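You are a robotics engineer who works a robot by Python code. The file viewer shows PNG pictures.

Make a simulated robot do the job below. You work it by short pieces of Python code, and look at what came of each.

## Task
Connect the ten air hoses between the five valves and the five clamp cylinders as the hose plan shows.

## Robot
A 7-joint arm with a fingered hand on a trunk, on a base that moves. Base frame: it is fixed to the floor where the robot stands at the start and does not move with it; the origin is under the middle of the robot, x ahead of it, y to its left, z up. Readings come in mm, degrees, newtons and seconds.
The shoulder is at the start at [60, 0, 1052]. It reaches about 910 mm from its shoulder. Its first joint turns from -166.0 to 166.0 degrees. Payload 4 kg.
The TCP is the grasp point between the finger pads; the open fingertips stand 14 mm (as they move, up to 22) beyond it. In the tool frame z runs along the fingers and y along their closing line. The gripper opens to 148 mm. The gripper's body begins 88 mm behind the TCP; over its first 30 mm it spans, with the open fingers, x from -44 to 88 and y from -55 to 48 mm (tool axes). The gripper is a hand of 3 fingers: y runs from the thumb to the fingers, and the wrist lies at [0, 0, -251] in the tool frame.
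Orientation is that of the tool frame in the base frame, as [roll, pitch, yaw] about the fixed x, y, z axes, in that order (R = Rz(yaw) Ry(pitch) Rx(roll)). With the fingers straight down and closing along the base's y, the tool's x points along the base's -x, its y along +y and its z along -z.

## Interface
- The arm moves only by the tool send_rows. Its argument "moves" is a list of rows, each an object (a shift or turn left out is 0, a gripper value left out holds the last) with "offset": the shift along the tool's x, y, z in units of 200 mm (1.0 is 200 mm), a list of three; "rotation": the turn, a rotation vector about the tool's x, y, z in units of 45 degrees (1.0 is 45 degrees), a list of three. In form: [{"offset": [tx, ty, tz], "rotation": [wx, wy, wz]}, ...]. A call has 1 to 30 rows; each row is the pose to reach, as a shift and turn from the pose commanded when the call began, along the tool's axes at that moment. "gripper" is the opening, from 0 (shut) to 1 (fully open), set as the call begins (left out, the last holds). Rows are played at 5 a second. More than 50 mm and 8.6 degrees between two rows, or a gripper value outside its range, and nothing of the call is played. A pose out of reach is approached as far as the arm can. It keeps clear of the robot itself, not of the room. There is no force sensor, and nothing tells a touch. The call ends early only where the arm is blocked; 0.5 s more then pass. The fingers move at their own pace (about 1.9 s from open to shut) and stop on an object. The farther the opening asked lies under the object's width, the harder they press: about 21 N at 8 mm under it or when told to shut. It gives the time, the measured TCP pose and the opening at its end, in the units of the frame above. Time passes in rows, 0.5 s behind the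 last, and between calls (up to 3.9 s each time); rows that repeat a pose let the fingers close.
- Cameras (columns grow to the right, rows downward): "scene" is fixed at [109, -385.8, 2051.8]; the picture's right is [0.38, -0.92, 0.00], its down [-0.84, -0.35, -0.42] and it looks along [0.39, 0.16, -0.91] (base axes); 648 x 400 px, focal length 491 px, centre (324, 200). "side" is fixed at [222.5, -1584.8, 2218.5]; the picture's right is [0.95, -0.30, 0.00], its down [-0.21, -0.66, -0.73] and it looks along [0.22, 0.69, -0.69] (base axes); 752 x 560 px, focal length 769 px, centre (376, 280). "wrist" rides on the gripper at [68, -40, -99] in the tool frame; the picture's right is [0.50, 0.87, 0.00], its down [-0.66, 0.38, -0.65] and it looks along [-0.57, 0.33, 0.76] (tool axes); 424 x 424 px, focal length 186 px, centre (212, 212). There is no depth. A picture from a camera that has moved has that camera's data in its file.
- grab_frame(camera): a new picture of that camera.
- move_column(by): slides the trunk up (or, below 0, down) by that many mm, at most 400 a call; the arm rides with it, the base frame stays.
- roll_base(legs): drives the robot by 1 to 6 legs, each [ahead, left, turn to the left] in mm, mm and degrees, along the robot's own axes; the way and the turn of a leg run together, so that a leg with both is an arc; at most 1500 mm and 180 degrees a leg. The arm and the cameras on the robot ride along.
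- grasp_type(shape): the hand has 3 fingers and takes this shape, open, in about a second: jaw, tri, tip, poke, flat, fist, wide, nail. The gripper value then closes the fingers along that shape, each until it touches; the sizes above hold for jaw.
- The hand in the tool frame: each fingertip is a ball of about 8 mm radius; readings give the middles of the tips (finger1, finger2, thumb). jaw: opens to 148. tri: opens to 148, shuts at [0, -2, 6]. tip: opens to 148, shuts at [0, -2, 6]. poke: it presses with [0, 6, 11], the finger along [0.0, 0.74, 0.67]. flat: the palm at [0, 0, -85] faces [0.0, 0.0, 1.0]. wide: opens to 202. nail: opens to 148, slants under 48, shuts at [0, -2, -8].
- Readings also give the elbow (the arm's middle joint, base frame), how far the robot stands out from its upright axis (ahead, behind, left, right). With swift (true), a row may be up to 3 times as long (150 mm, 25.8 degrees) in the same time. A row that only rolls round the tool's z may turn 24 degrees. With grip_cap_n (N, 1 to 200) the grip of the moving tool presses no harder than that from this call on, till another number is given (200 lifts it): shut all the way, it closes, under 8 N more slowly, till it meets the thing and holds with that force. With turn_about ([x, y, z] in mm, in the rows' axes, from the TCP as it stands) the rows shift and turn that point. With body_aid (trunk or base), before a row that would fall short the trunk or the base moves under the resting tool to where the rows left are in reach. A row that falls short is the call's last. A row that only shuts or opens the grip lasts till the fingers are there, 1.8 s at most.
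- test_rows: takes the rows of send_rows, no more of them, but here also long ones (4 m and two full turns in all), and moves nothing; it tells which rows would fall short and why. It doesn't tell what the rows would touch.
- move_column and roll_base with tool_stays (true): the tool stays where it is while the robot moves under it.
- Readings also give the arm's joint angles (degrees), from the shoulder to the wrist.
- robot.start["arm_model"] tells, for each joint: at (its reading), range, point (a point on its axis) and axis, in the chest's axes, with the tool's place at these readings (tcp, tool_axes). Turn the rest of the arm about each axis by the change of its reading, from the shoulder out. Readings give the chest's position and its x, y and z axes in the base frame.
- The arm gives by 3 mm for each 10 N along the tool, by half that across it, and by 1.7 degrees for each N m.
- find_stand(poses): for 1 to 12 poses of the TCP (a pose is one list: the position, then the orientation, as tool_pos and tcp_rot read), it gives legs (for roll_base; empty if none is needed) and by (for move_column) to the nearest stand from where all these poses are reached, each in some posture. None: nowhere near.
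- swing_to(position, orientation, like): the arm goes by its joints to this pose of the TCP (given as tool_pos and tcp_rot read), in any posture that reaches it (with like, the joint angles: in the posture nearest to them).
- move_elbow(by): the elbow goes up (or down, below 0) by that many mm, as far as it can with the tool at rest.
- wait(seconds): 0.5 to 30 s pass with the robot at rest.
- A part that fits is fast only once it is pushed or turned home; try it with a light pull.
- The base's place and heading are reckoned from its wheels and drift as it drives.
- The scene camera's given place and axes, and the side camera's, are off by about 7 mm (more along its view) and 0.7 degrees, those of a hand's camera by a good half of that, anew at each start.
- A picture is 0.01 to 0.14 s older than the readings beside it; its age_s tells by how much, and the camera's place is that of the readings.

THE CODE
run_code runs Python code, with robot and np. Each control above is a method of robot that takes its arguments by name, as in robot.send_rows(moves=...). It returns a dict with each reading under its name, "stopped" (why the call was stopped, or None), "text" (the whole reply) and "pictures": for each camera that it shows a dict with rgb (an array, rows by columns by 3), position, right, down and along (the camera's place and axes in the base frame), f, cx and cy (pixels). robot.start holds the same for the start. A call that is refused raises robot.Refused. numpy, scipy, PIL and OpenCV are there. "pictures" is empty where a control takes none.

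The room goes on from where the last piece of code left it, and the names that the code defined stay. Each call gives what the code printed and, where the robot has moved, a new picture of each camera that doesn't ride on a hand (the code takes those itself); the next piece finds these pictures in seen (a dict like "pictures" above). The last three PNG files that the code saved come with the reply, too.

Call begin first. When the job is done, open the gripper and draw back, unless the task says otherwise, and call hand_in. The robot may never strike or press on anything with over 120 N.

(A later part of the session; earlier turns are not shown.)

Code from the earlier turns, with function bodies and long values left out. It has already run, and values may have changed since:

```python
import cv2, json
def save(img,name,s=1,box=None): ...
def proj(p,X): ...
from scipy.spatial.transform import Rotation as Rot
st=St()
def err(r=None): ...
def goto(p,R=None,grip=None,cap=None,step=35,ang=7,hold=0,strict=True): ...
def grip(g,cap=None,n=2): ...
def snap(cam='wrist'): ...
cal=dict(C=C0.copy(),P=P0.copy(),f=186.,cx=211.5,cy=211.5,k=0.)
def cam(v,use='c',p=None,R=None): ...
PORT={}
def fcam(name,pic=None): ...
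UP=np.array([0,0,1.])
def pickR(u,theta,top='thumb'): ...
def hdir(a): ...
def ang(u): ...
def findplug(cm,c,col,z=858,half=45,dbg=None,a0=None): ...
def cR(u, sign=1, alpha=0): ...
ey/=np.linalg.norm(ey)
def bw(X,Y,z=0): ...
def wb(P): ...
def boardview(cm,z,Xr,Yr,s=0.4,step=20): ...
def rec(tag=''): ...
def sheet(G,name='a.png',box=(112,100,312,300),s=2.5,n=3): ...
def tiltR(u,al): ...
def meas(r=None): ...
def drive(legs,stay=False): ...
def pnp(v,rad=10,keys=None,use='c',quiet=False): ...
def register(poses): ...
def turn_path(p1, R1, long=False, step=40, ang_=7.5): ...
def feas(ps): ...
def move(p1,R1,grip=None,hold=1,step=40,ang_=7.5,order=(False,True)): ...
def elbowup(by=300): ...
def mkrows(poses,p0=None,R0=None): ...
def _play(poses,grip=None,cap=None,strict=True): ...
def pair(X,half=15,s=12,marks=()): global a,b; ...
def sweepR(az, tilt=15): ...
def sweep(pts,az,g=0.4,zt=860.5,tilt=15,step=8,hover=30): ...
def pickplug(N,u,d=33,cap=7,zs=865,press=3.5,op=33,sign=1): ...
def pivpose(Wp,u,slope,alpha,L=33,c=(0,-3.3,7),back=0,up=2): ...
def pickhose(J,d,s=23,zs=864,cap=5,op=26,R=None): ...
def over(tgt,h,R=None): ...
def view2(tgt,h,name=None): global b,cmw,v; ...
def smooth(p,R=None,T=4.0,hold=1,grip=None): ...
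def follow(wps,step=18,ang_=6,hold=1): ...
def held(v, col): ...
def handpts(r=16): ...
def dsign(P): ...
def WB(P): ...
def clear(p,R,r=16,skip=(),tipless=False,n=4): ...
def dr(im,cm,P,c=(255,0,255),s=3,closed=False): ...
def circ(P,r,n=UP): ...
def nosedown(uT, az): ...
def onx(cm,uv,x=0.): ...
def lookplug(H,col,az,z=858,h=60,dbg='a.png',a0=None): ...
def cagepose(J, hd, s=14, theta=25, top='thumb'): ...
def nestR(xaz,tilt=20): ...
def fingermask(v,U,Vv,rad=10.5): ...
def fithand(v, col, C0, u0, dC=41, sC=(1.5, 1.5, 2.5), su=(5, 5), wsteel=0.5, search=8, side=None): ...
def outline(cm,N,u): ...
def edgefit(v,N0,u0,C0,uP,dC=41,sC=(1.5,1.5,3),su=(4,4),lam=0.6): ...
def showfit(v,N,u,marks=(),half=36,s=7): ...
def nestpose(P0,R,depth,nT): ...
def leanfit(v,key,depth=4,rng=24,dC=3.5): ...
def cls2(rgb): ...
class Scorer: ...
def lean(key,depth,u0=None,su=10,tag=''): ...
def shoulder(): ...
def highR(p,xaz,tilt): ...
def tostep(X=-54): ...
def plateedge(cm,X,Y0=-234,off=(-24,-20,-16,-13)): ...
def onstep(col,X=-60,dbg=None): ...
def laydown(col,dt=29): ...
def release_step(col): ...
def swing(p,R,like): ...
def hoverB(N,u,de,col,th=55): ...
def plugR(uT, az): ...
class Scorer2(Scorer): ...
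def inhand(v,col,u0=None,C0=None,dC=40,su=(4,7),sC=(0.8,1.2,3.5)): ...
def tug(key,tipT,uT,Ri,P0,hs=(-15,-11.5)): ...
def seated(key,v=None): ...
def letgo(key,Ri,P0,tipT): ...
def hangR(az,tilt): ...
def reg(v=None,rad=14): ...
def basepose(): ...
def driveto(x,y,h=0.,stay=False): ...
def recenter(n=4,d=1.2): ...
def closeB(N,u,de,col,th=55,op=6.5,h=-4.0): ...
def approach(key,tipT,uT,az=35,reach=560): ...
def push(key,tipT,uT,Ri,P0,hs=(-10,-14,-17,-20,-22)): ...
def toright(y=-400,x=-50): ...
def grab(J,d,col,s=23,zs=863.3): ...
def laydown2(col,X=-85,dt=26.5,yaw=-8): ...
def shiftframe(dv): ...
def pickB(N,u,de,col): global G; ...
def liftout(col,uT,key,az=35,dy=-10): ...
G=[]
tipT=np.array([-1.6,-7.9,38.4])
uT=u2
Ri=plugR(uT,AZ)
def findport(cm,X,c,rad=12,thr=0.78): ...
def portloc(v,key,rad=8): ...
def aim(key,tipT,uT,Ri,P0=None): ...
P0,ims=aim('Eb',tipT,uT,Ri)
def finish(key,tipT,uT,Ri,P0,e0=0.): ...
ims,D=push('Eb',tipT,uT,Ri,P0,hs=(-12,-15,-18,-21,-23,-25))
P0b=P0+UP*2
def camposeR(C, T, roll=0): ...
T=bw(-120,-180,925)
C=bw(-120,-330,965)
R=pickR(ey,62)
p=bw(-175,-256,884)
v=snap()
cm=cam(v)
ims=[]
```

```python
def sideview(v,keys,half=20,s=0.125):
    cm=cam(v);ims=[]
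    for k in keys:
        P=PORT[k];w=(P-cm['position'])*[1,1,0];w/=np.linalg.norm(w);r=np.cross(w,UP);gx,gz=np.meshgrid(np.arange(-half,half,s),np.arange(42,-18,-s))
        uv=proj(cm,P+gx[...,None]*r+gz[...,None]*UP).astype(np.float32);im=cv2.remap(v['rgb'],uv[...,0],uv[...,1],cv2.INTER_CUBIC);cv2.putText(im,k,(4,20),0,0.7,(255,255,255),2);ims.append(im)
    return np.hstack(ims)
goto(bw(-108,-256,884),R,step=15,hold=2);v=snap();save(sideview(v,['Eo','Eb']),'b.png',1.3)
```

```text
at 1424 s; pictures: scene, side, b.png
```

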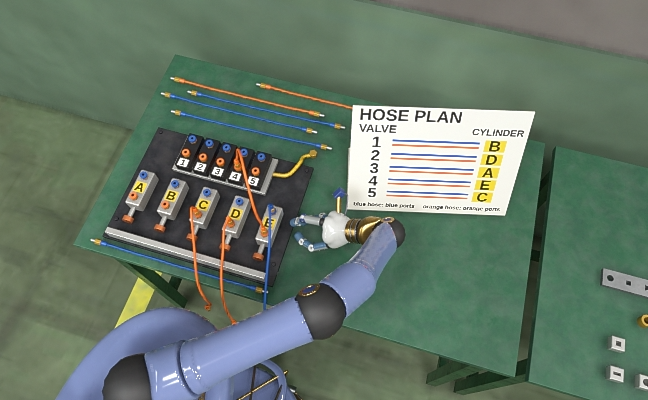

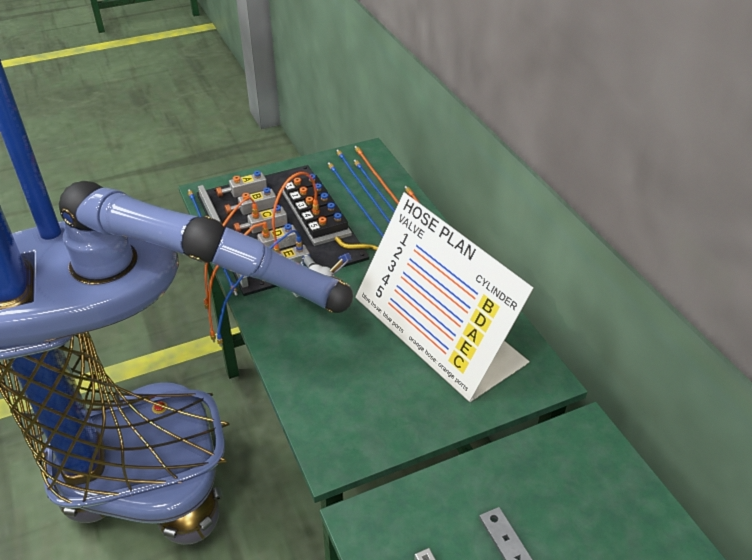

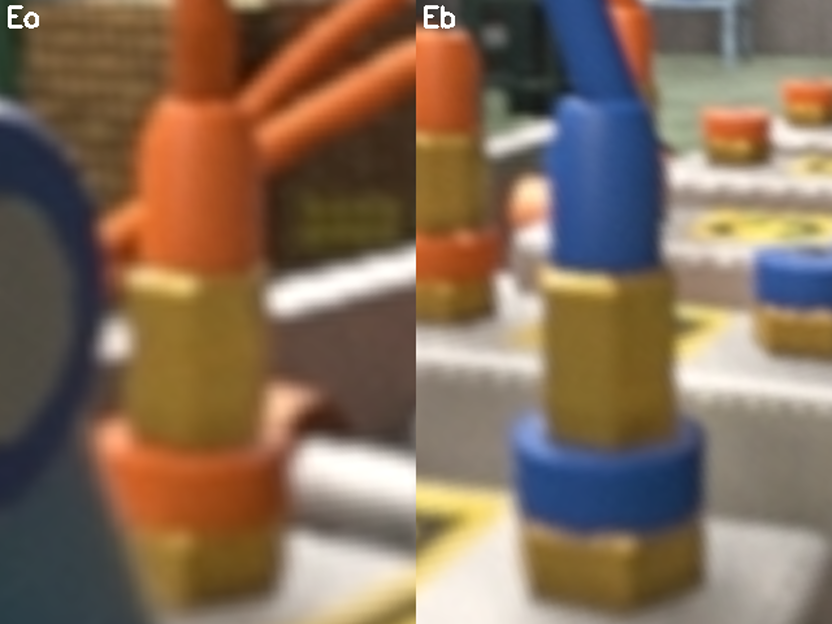

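```python
goto(st.p+UP*110-ey*40,st.R,step=25);move(np.array([420,-300,1120.]),cR(hdir(60),1))
r=robot.grasp_type(shape='poke');st.last=r;print(r['fingertips'],r['finger_gap'],r['text'][:600])
v=snap();ims=[v['rgb']]
grip(0,cap=5,n=9);print(st.last['fingertips'],st.last['finger_gap']);v=snap();ims.append(v['rgb']);save(np.hstack(ims),'a.png',1.4)
sd=snap('side');c=proj(fcam('side'),st.p+UP*50).astype(int);save(sd['rgb'],'b.png',6,box=(c[0]-55,c[1]-55,c[0]+55,c[1]+55))
```

```text
[[15.1, 8.7, -30.5], [-15.8, 8.5, -30.4], [0.3, 3.3, 6.1]] 0.0 t: 1430.6
tool_pos: [429.5, -297.4, 1120.8]
tcp_rot: [-180.0, 0.0, 60.0]
finger_gap: 0.0
shape: poke
fingertips: [[15.1, 8.7, -30.5], [-15.8, 8.5, -30.4], [0.3, 3.3, 6.1]]
joint angles: [61.8, 25.5, 42.3, 91.3, -17.9, 70.2, 14.5]
elbow: [126.5, -202.5, 1448.7]
trunk travel left (down, up): [-591.0, -1.0]
robot x, y, heading: [-36.5, -67.1, 0.4]
stands out: [535.0, 337.0, 307.0, 315.0]
chest position: [-34.8, -66.0, 1156.2]
chest axes: [[0.9999, 0.0109, 0.0], [-0.0109, 0.9999, 0.0], [0.0, 0.0, 1.0]]
[[17.3, 9.1, -31.7], [-16.0, 9.5, -31.8], [0.0, 0.2, 5.4]] 0.0
at 1433 s; pictures: scene, side, a.png, b.png
```

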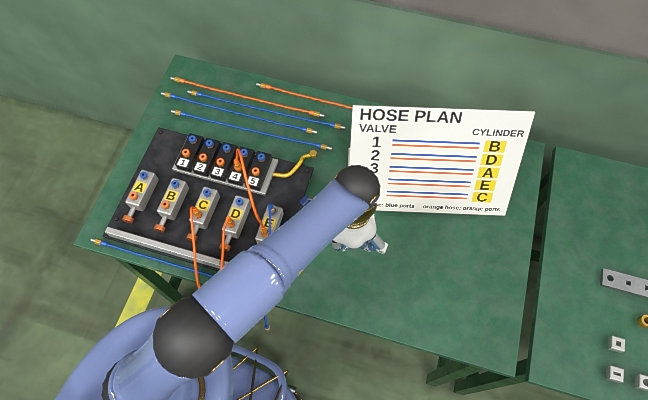

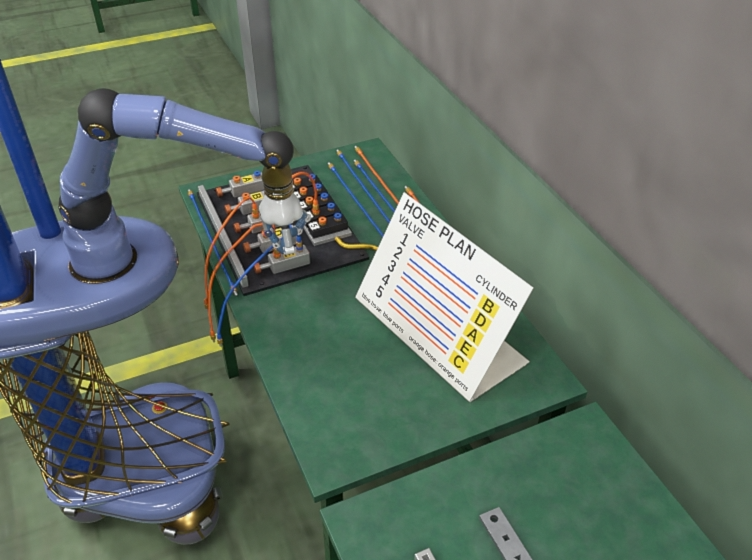

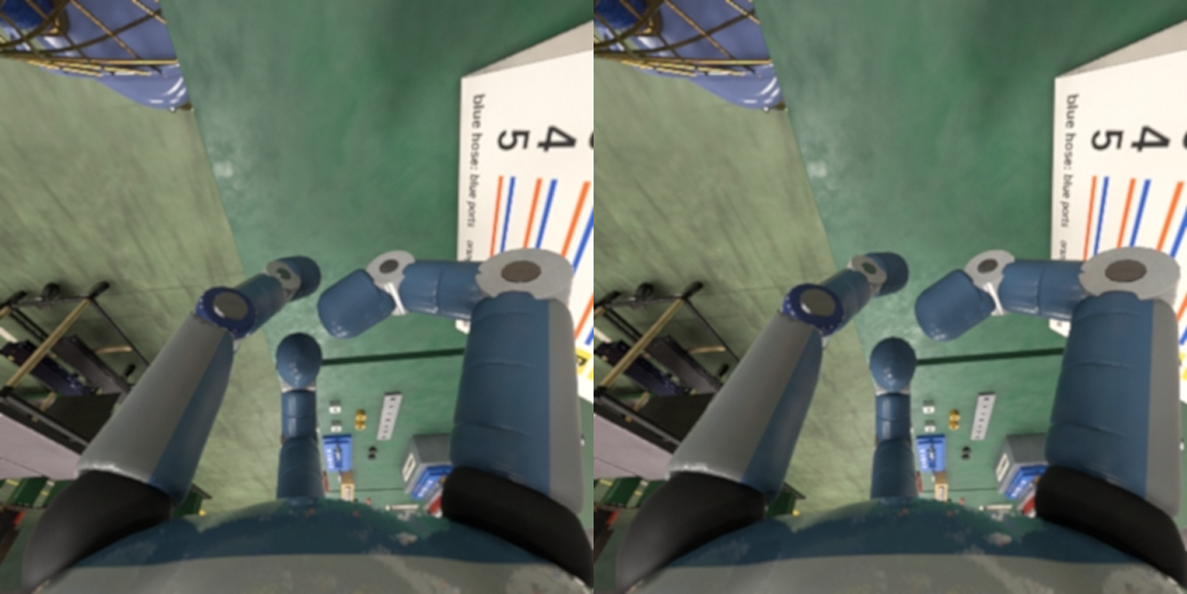

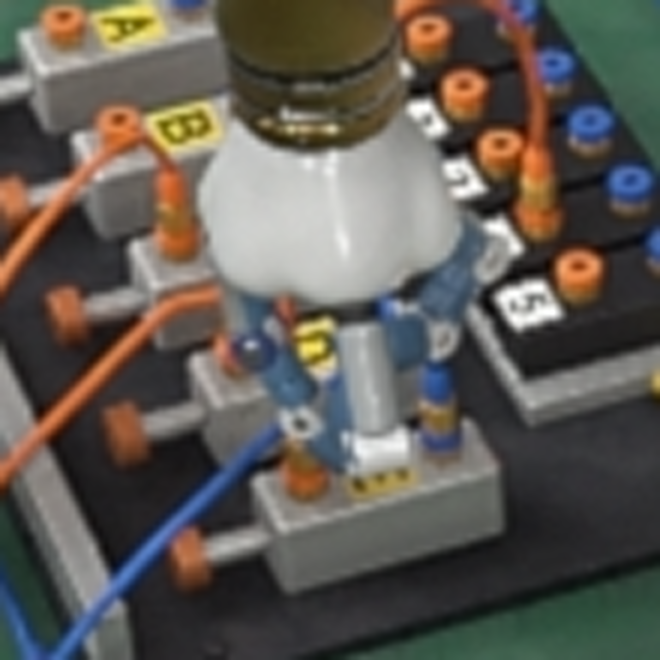

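```python
driveto(-230,-230)
def pokeR(az,tilt):
    # thumb on the side az, wrist leaning that way by tilt
    return hangR(az,tilt)
PT=np.array([0,0.5,5.5])
Rp=pokeR(186.6,25);P=bw(-287,-250,935)
move(P+UP*120-Rp@PT,Rp);goto(P-Rp@PT,Rp,hold=2);print(st.last['joint angles']);v=snap();cm=cam(v)
N,u,c=findplug(cm,bw(-286,-205,858),'b',z=858,half=45,dbg='b.png',a0=ang(-ey));print(wb(N),ang(u)-ang(-ey),c)
save(v['rgb'],'a.png',2);save(boardview(cm,855,(-330,-230),(-300,-130),s=0.25,step=10),'c.png',1.3)
```

```text
base [-213.4, -227.6, 0.5]
[3.0, 28.4, 13.5, 124.4, -67.9, 7.4, 67.2]
[-285.  -228.6  858. ] 1.2995414510282615 449.3771935620133
at 1439 s; pictures: scene, side, b.png, a.png, c.png
```

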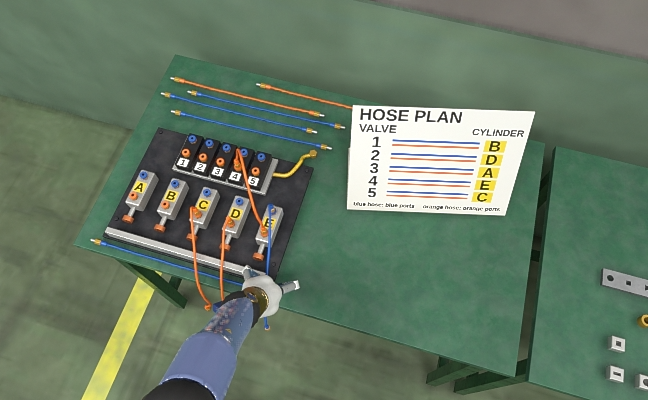

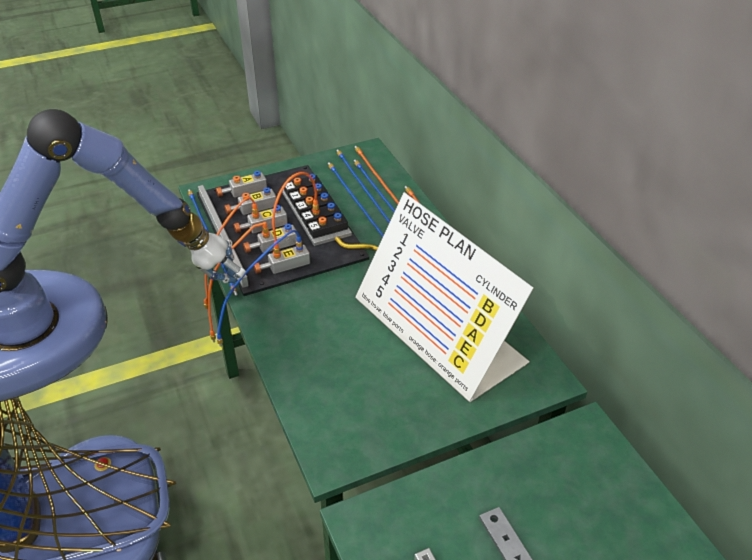

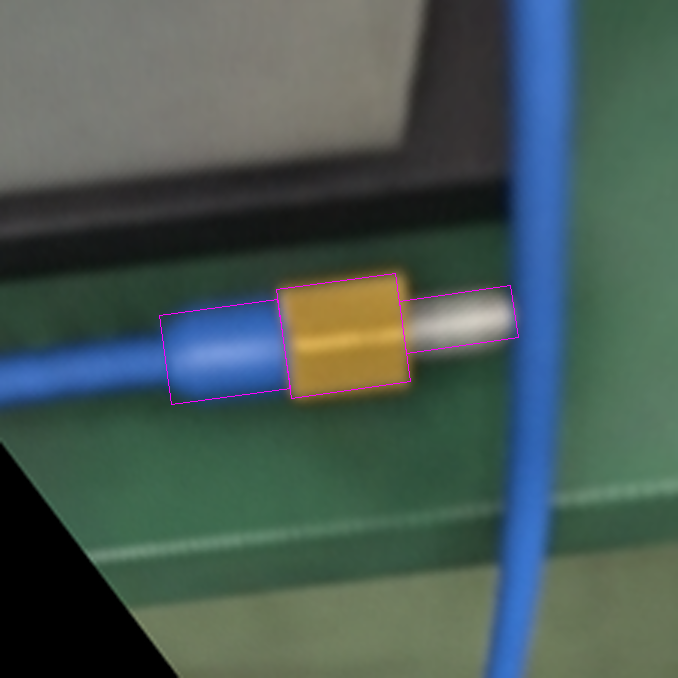

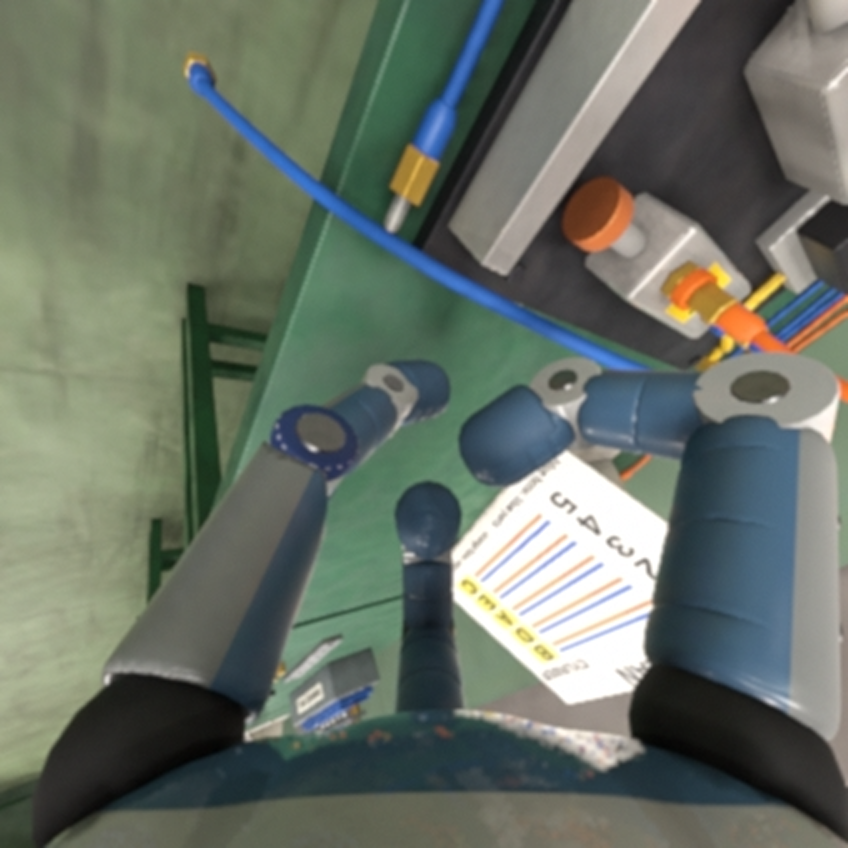

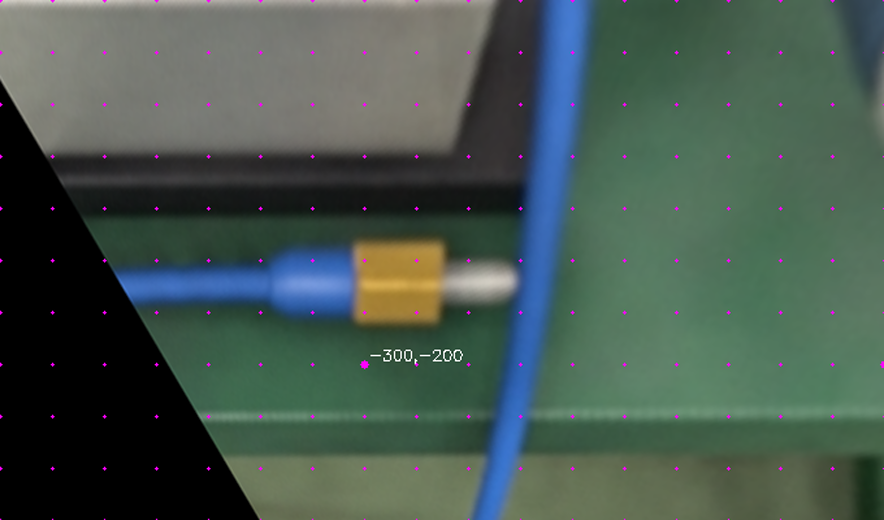

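```python
G=[];pk=lambda X,Y,z:bw(X,Y,z)-Rp@PT
goto(pk(-287,-165,940),Rp,step=20);goto(pk(-286.5,-166,877),Rp,step=10);goto(pk(-286.3,-167,866.5),Rp,step=3,hold=2);rec('down')
if err()[0][2]<3:
    goto(pk(-286.3,-205,866.5),Rp,step=5,hold=1);rec('a')
    goto(pk(-286,-245,866.5),Rp,step=5,hold=1);rec('b')
sheet(G,box=(112,100,312,300),s=2.3,n=3)
```

```text
down gap 0.0 tips [[17.3, 9.1, -31.7], [-16.0, 9.5, -31.8], [0.0, 0.2, 5.4]] e [0.7 0.2 0.9] tipz [904.8 905.1 867.4]
a gap 0.0 tips [[17.3, 9.1, -31.7], [-16.0, 9.5, -31.8], [0.0, 0.2, 5.4]] e [-0.5  0.1  1.6] tipz [905.5 905.8 868.1]
b gap 0.0 tips [[17.3, 9.1, -31.7], [-16.0, 9.5, -31.8], [0.0, 0.2, 5.4]] e [-0.4 -0.9  0.1] tipz [903.9 904.3 866.6]
at 1449 s; pictures: scene, side, a.png
```

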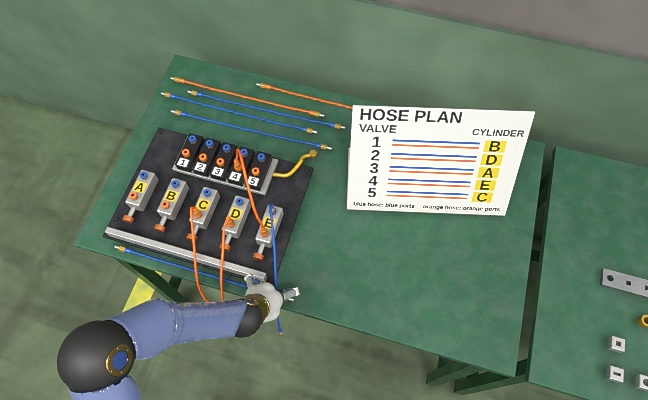

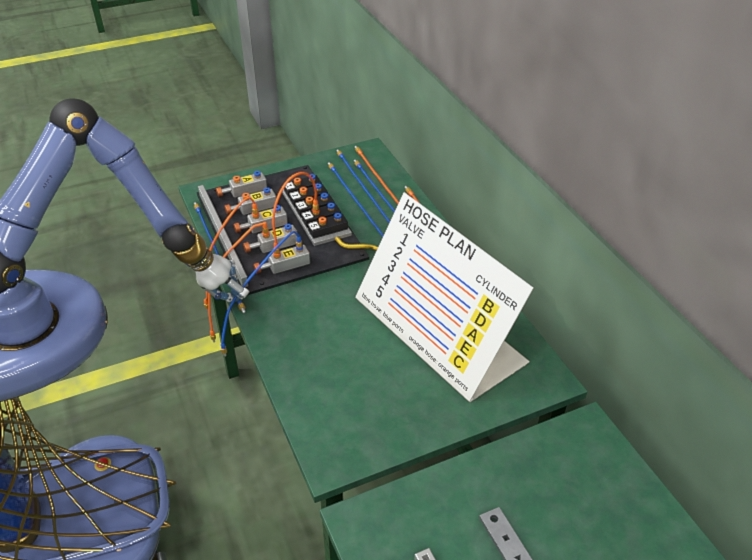

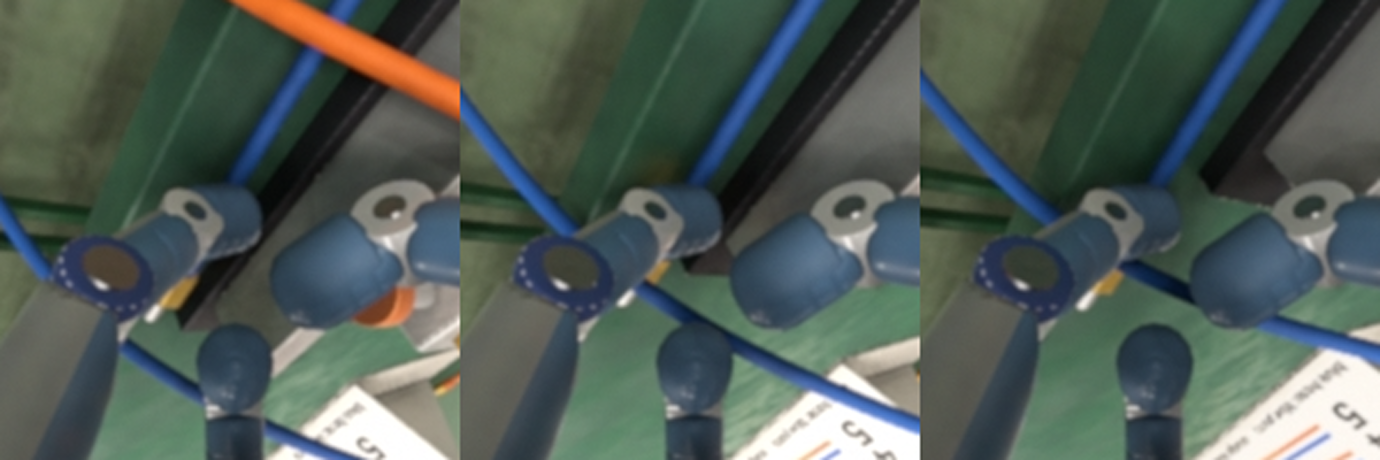

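```python
import inspect
print(st.p, wb(st.p))
```

```text
[ 311.3 -153.5  871.3] [-288.8 -245.   871.3]
at 1449 s; pictures: none, as the robot has not moved
```

```python
cs=snap('scene');cd=snap('side');v=snap()
save(cs['rgb'],'a.png',2);save(cd['rgb'],'b.png',2);save(v['rgb'],'c.png',2)
```

```text
at 1449 s; pictures: a.png, b.png, c.png
```

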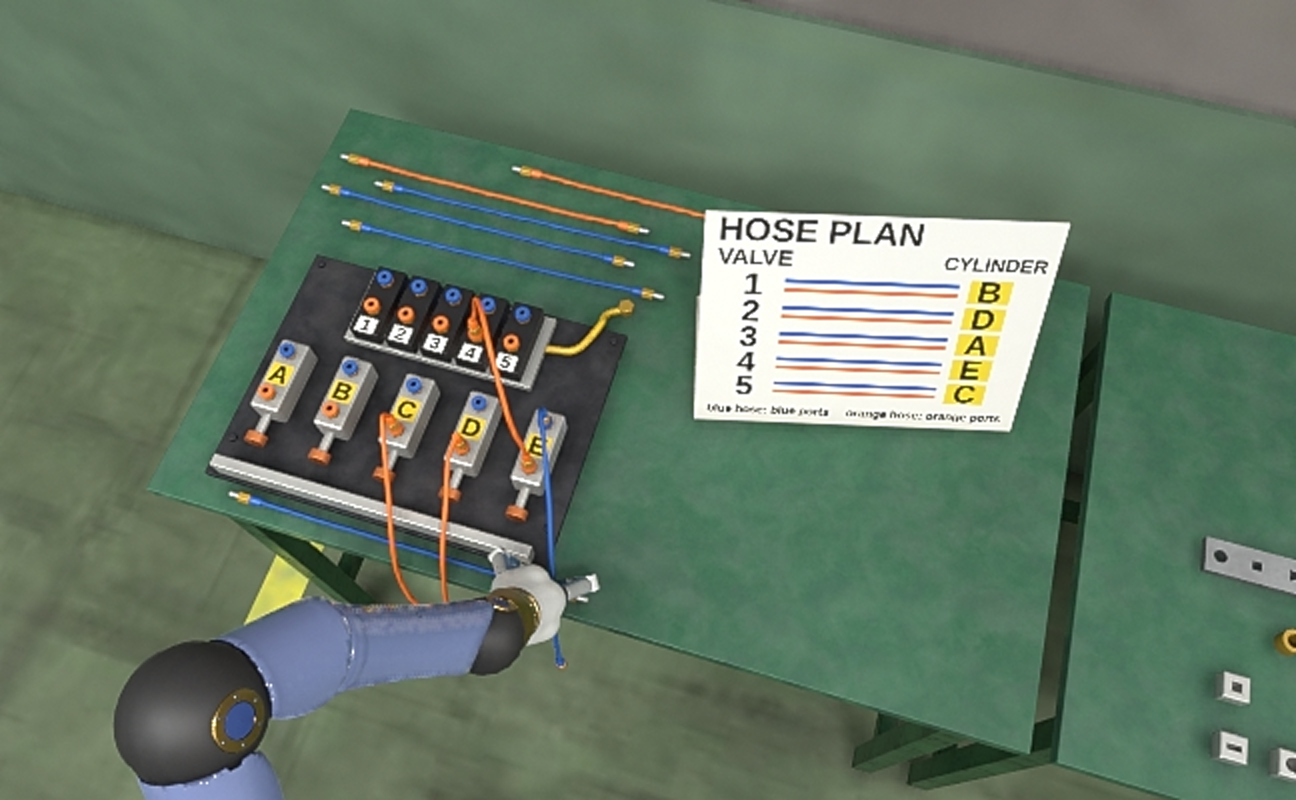

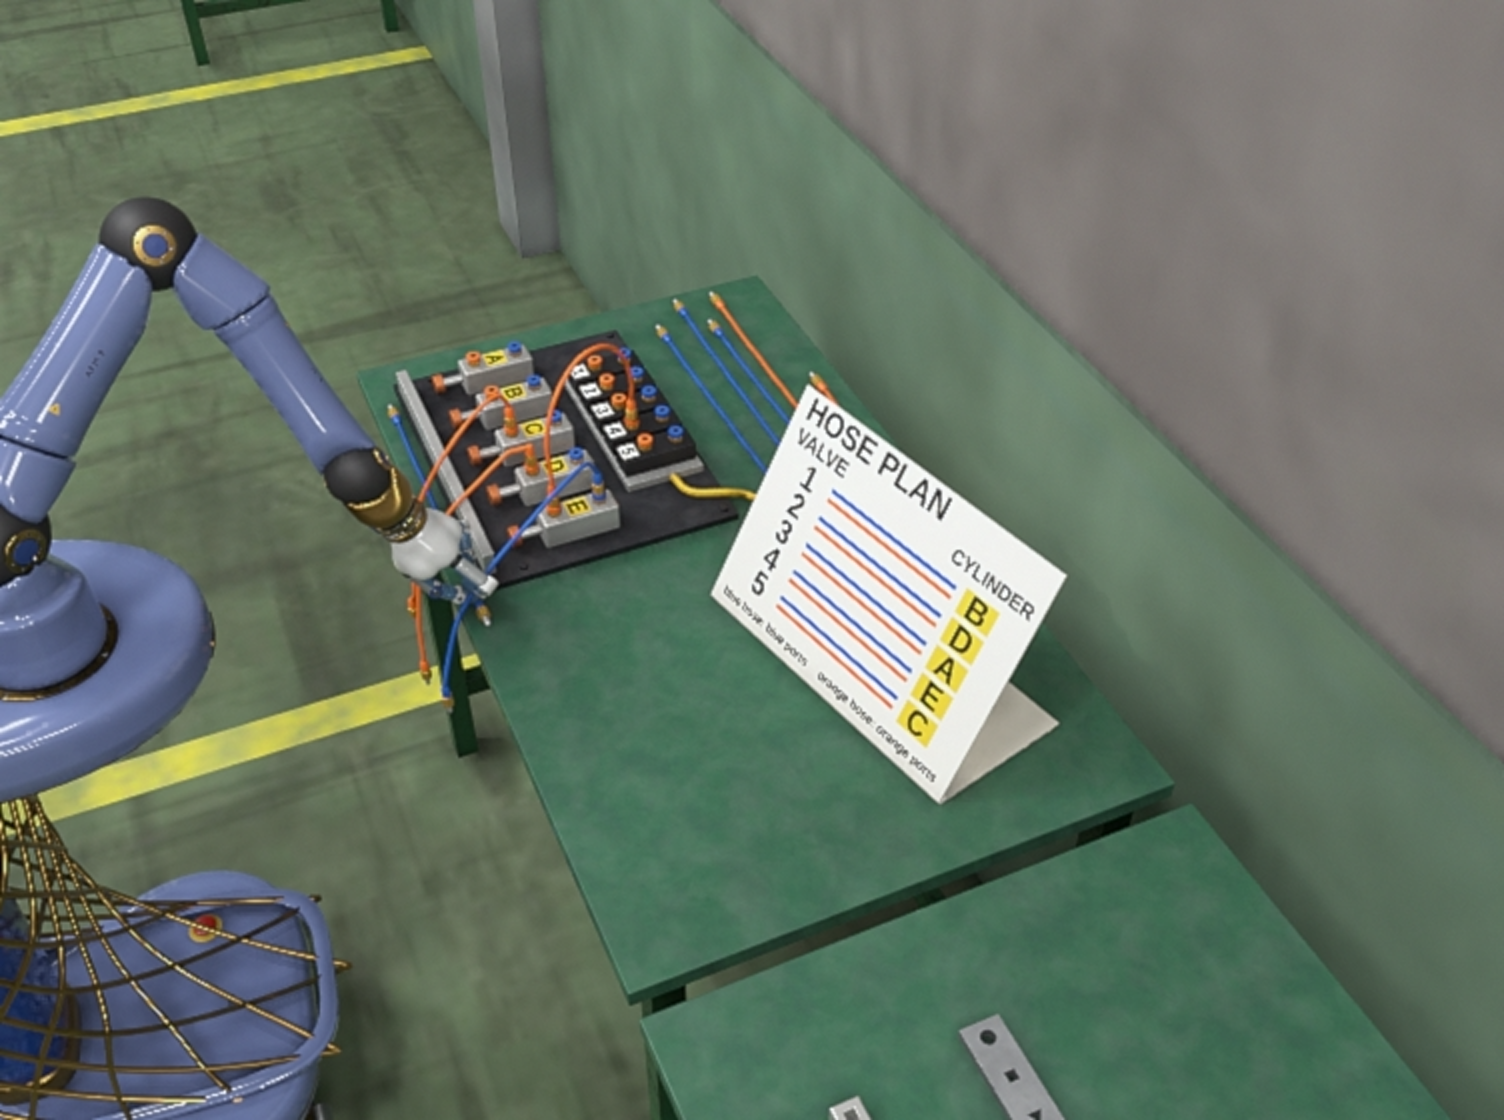

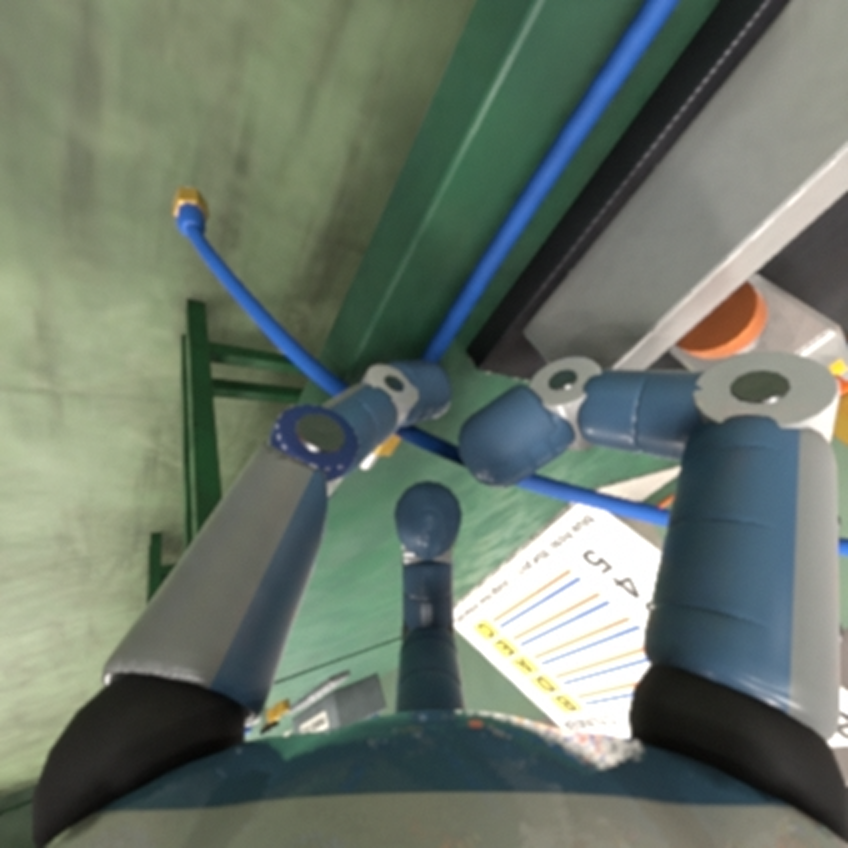

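```python
G=[]
for X,Y in((-285,-270),(-284,-298),(-283,-325)):
    goto(pk(X,Y,866.5),Rp,step=5,hold=1);rec(str(Y))
sheet(G,box=(60,80,300,320),s=1.8)
cd=snap('side');save(cd['rgb'],'b.png',4,box=(170,170,370,380))
```

```text
-270 gap 0.0 tips [[17.3, 9.1, -31.7], [-16.0, 9.5, -31.8], [0.0, 0.2, 5.4]] e [ 1.2 -1.1  1.1] tipz [905.  905.2 867.6]
-298 gap 0.0 tips [[17.3, 9.1, -31.7], [-16.0, 9.5, -31.8], [0.0, 0.2, 5.4]] e [-0.   0.9  0.3] tipz [904.2 904.4 866.8]
-325 gap 0.0 tips [[17.3, 9.1, -31.7], [-16.0, 9.5, -31.8], [0.0, 0.2, 5.4]] e [-0.3 -0.  -0.1] tipz [903.8 904.1 866.4]
at 1457 s; pictures: scene, side, a.png, b.png
```

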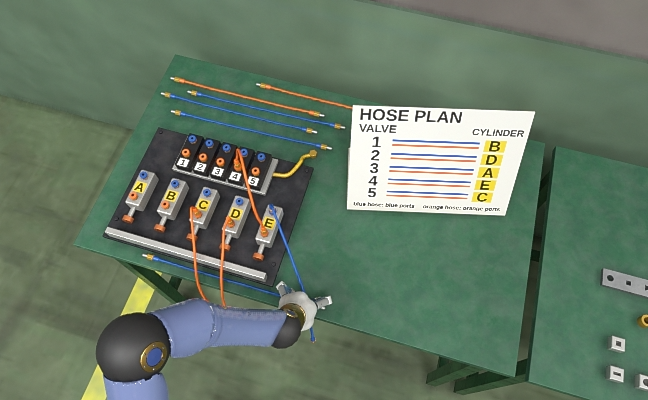

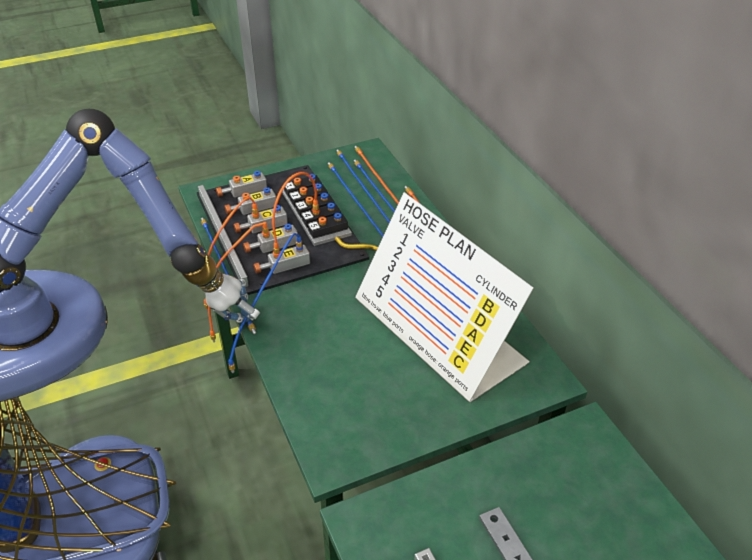

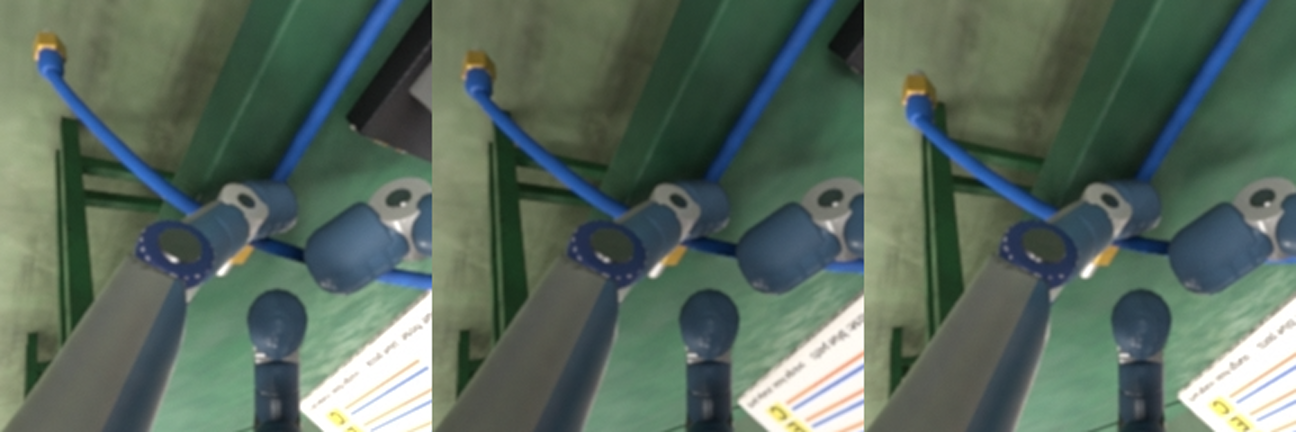

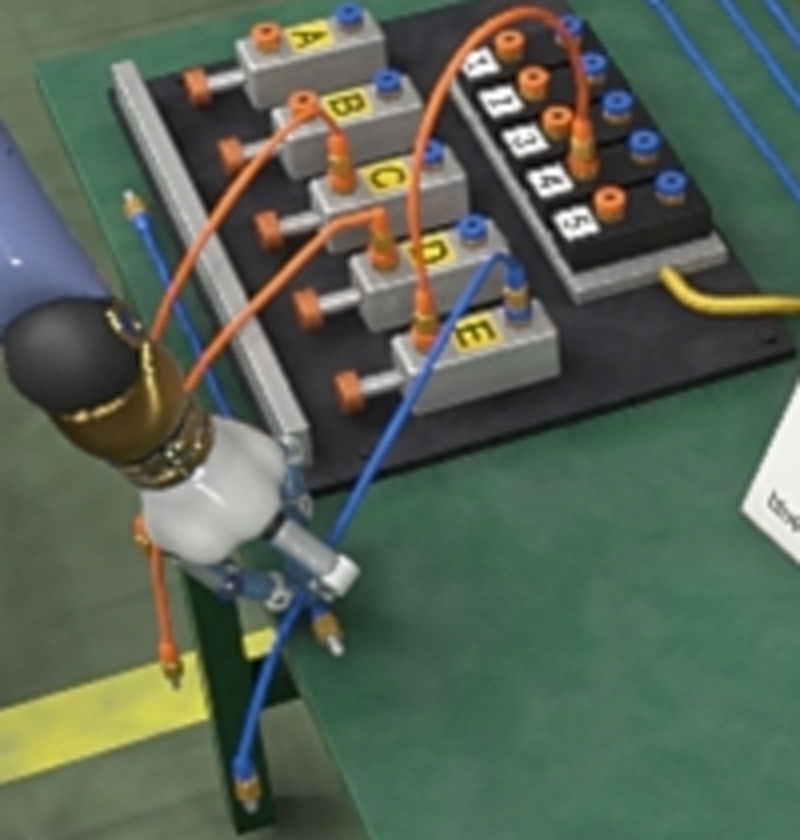

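```python
G=[]
goto(pk(-283,-312,872),Rp,step=4,hold=0);goto(pk(-283,-305,930),Rp,step=10,hold=3);rec('up')
save(G[-1]['rgb'],'a.png',2)
cd=snap('side');save(cd['rgb'],'b.png',4,box=(170,170,370,380))
```

```text
up gap 0.0 tips [[17.3, 9.1, -31.7], [-16.0, 9.5, -31.8], [0.0, 0.2, 5.4]] e [-0.8 -0.5 -0.5] tipz [966.8 967.2 929.5]
at 1463 s; pictures: scene, side, a.png, b.png
```

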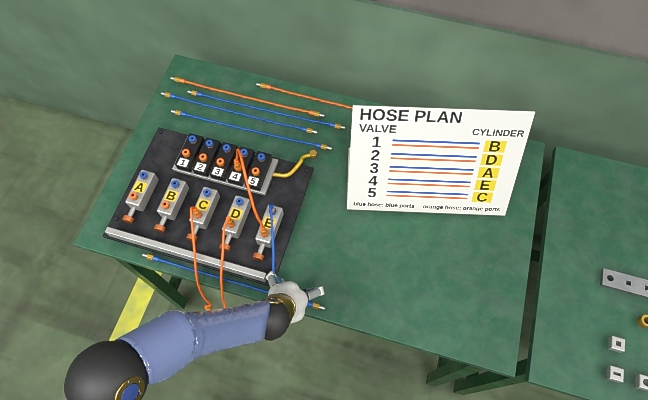

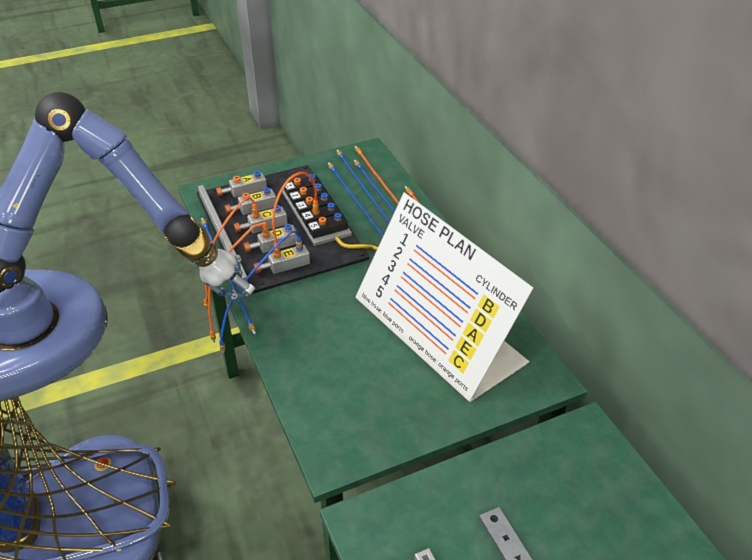

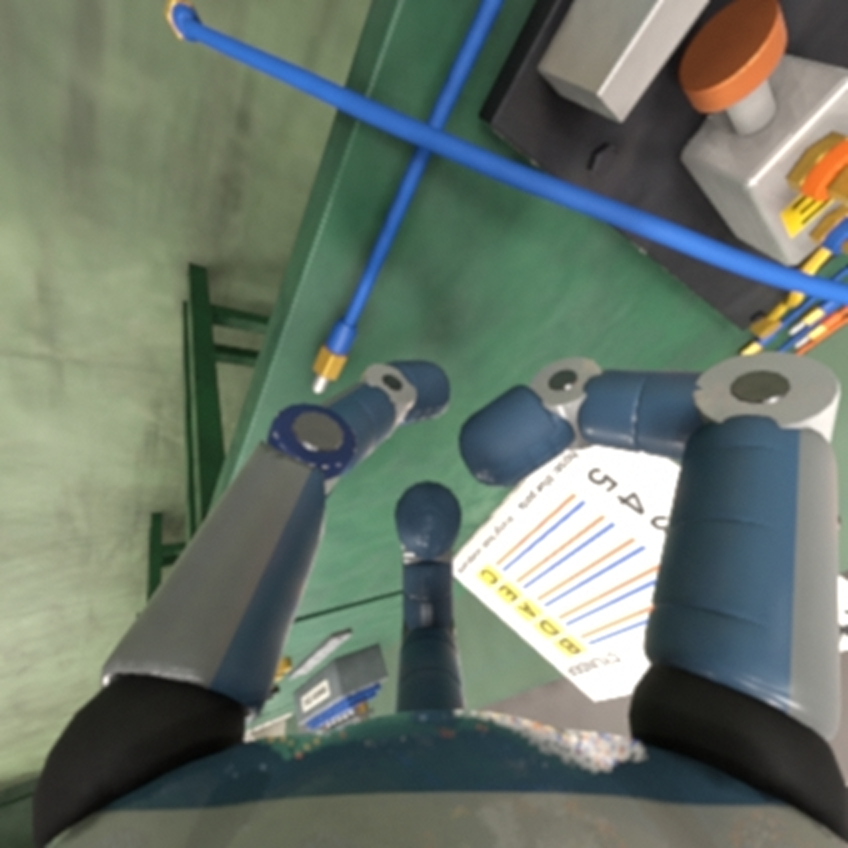

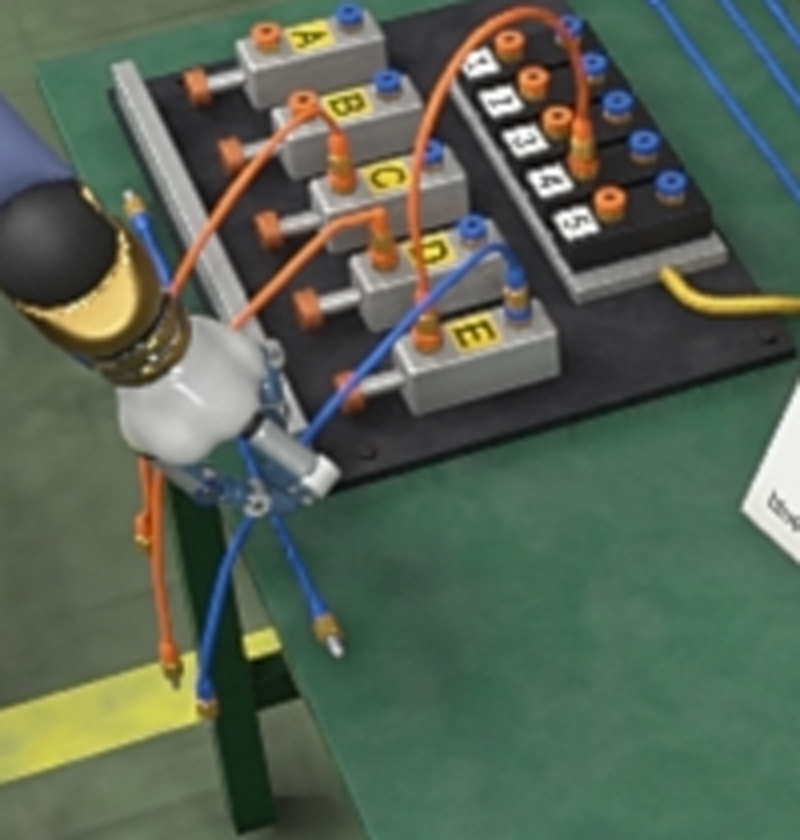

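```python
goto(pk(-270,-360,1000),Rp,step=25,hold=0)
r=robot.grasp_type(shape='jaw');st.last=r;print(r['text'][:600])
```

```text
t: 1466.6
tool_pos: [348.5, -261.4, 1003.4]
tcp_rot: [155.1, 0.1, 96.9]
finger_gap: 144.3
shape: jaw
fingertips: [[67.4, 39.0, 6.9], [-66.1, 38.2, 7.8], [0.2, -79.2, 7.1]]
joint angles: [-35.1, 32.6, -52.3, 117.2, -111.9, -33.2, 110.0]
elbow: [29.1, -131.6, 1427.5]
trunk travel left (down, up): [-592.0, -2.0]
robot x, y, heading: [-213.1, -227.4, 0.5]
stands out: [620.0, 319.0, 307.0, 284.0]
chest position: [-214.3, -226.8, 1156.9]
chest axes: [[1.0, 0.0068, -0.0001], [-0.0068, 1.0, -0.0001], [0.0001, 0.0001, 1.0]]
at 1467 s; pictures: scene, side
```

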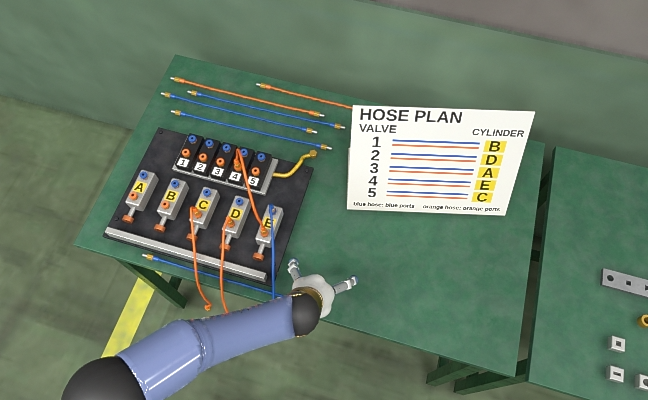

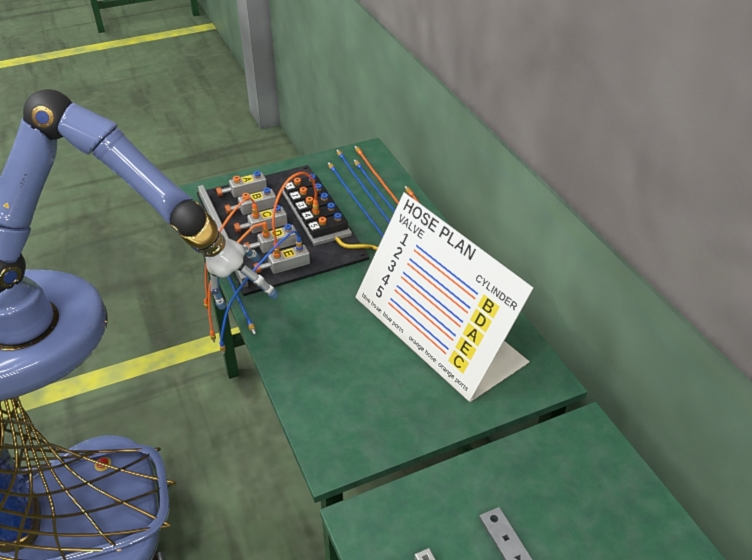

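```python
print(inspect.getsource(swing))
grip(0.3,n=2)
goto(np.array([380,-340,1120.]),st.R,step=30,hold=0)
swing(np.array([380,-340,1130.]),cR(hdir(80),1),[-12,15,0,98,0,68,-50]);print(st.last['joint angles'])
```

```text
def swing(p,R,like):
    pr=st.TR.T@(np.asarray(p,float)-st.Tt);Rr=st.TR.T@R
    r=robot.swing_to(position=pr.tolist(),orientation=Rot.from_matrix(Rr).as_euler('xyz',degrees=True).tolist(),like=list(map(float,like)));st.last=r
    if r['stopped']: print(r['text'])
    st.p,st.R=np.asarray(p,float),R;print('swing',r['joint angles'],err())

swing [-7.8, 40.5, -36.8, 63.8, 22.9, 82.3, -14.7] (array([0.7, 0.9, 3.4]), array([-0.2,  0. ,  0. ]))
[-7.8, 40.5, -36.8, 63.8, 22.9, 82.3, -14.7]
at 1475 s; pictures: scene, side
```

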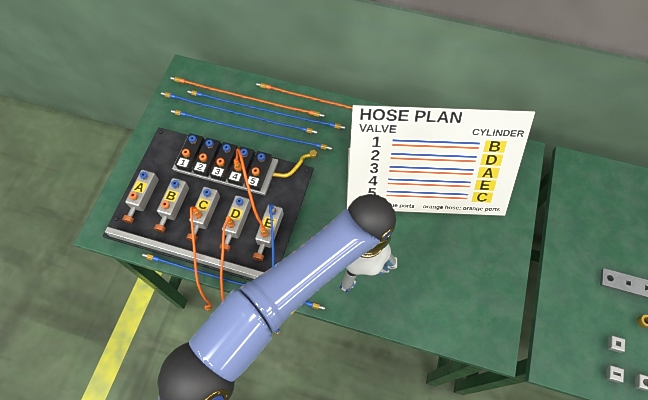

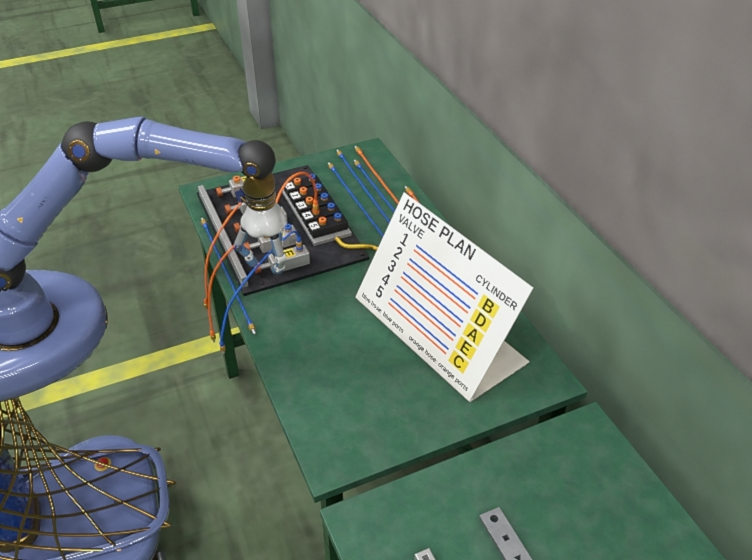

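```python
recenter()
G=[];N,u,J,d,v=lookplug(bw(-283,-359,858),'b',96);print(wb(N),wb(J));save(v['rgb'],'b.png',2)
```

```text
recenter [-0.  -0.2  2.7] [-0.18, 0.13, 0.01]
N [ 331.5 -283.6  858. ] u -83.0 cost 164 hose -83.3 0.96
[-283.7 -376.6  858. ] [-284.  -330.1  858. ]
at 1479 s; pictures: scene, side, a.png, b.png
```

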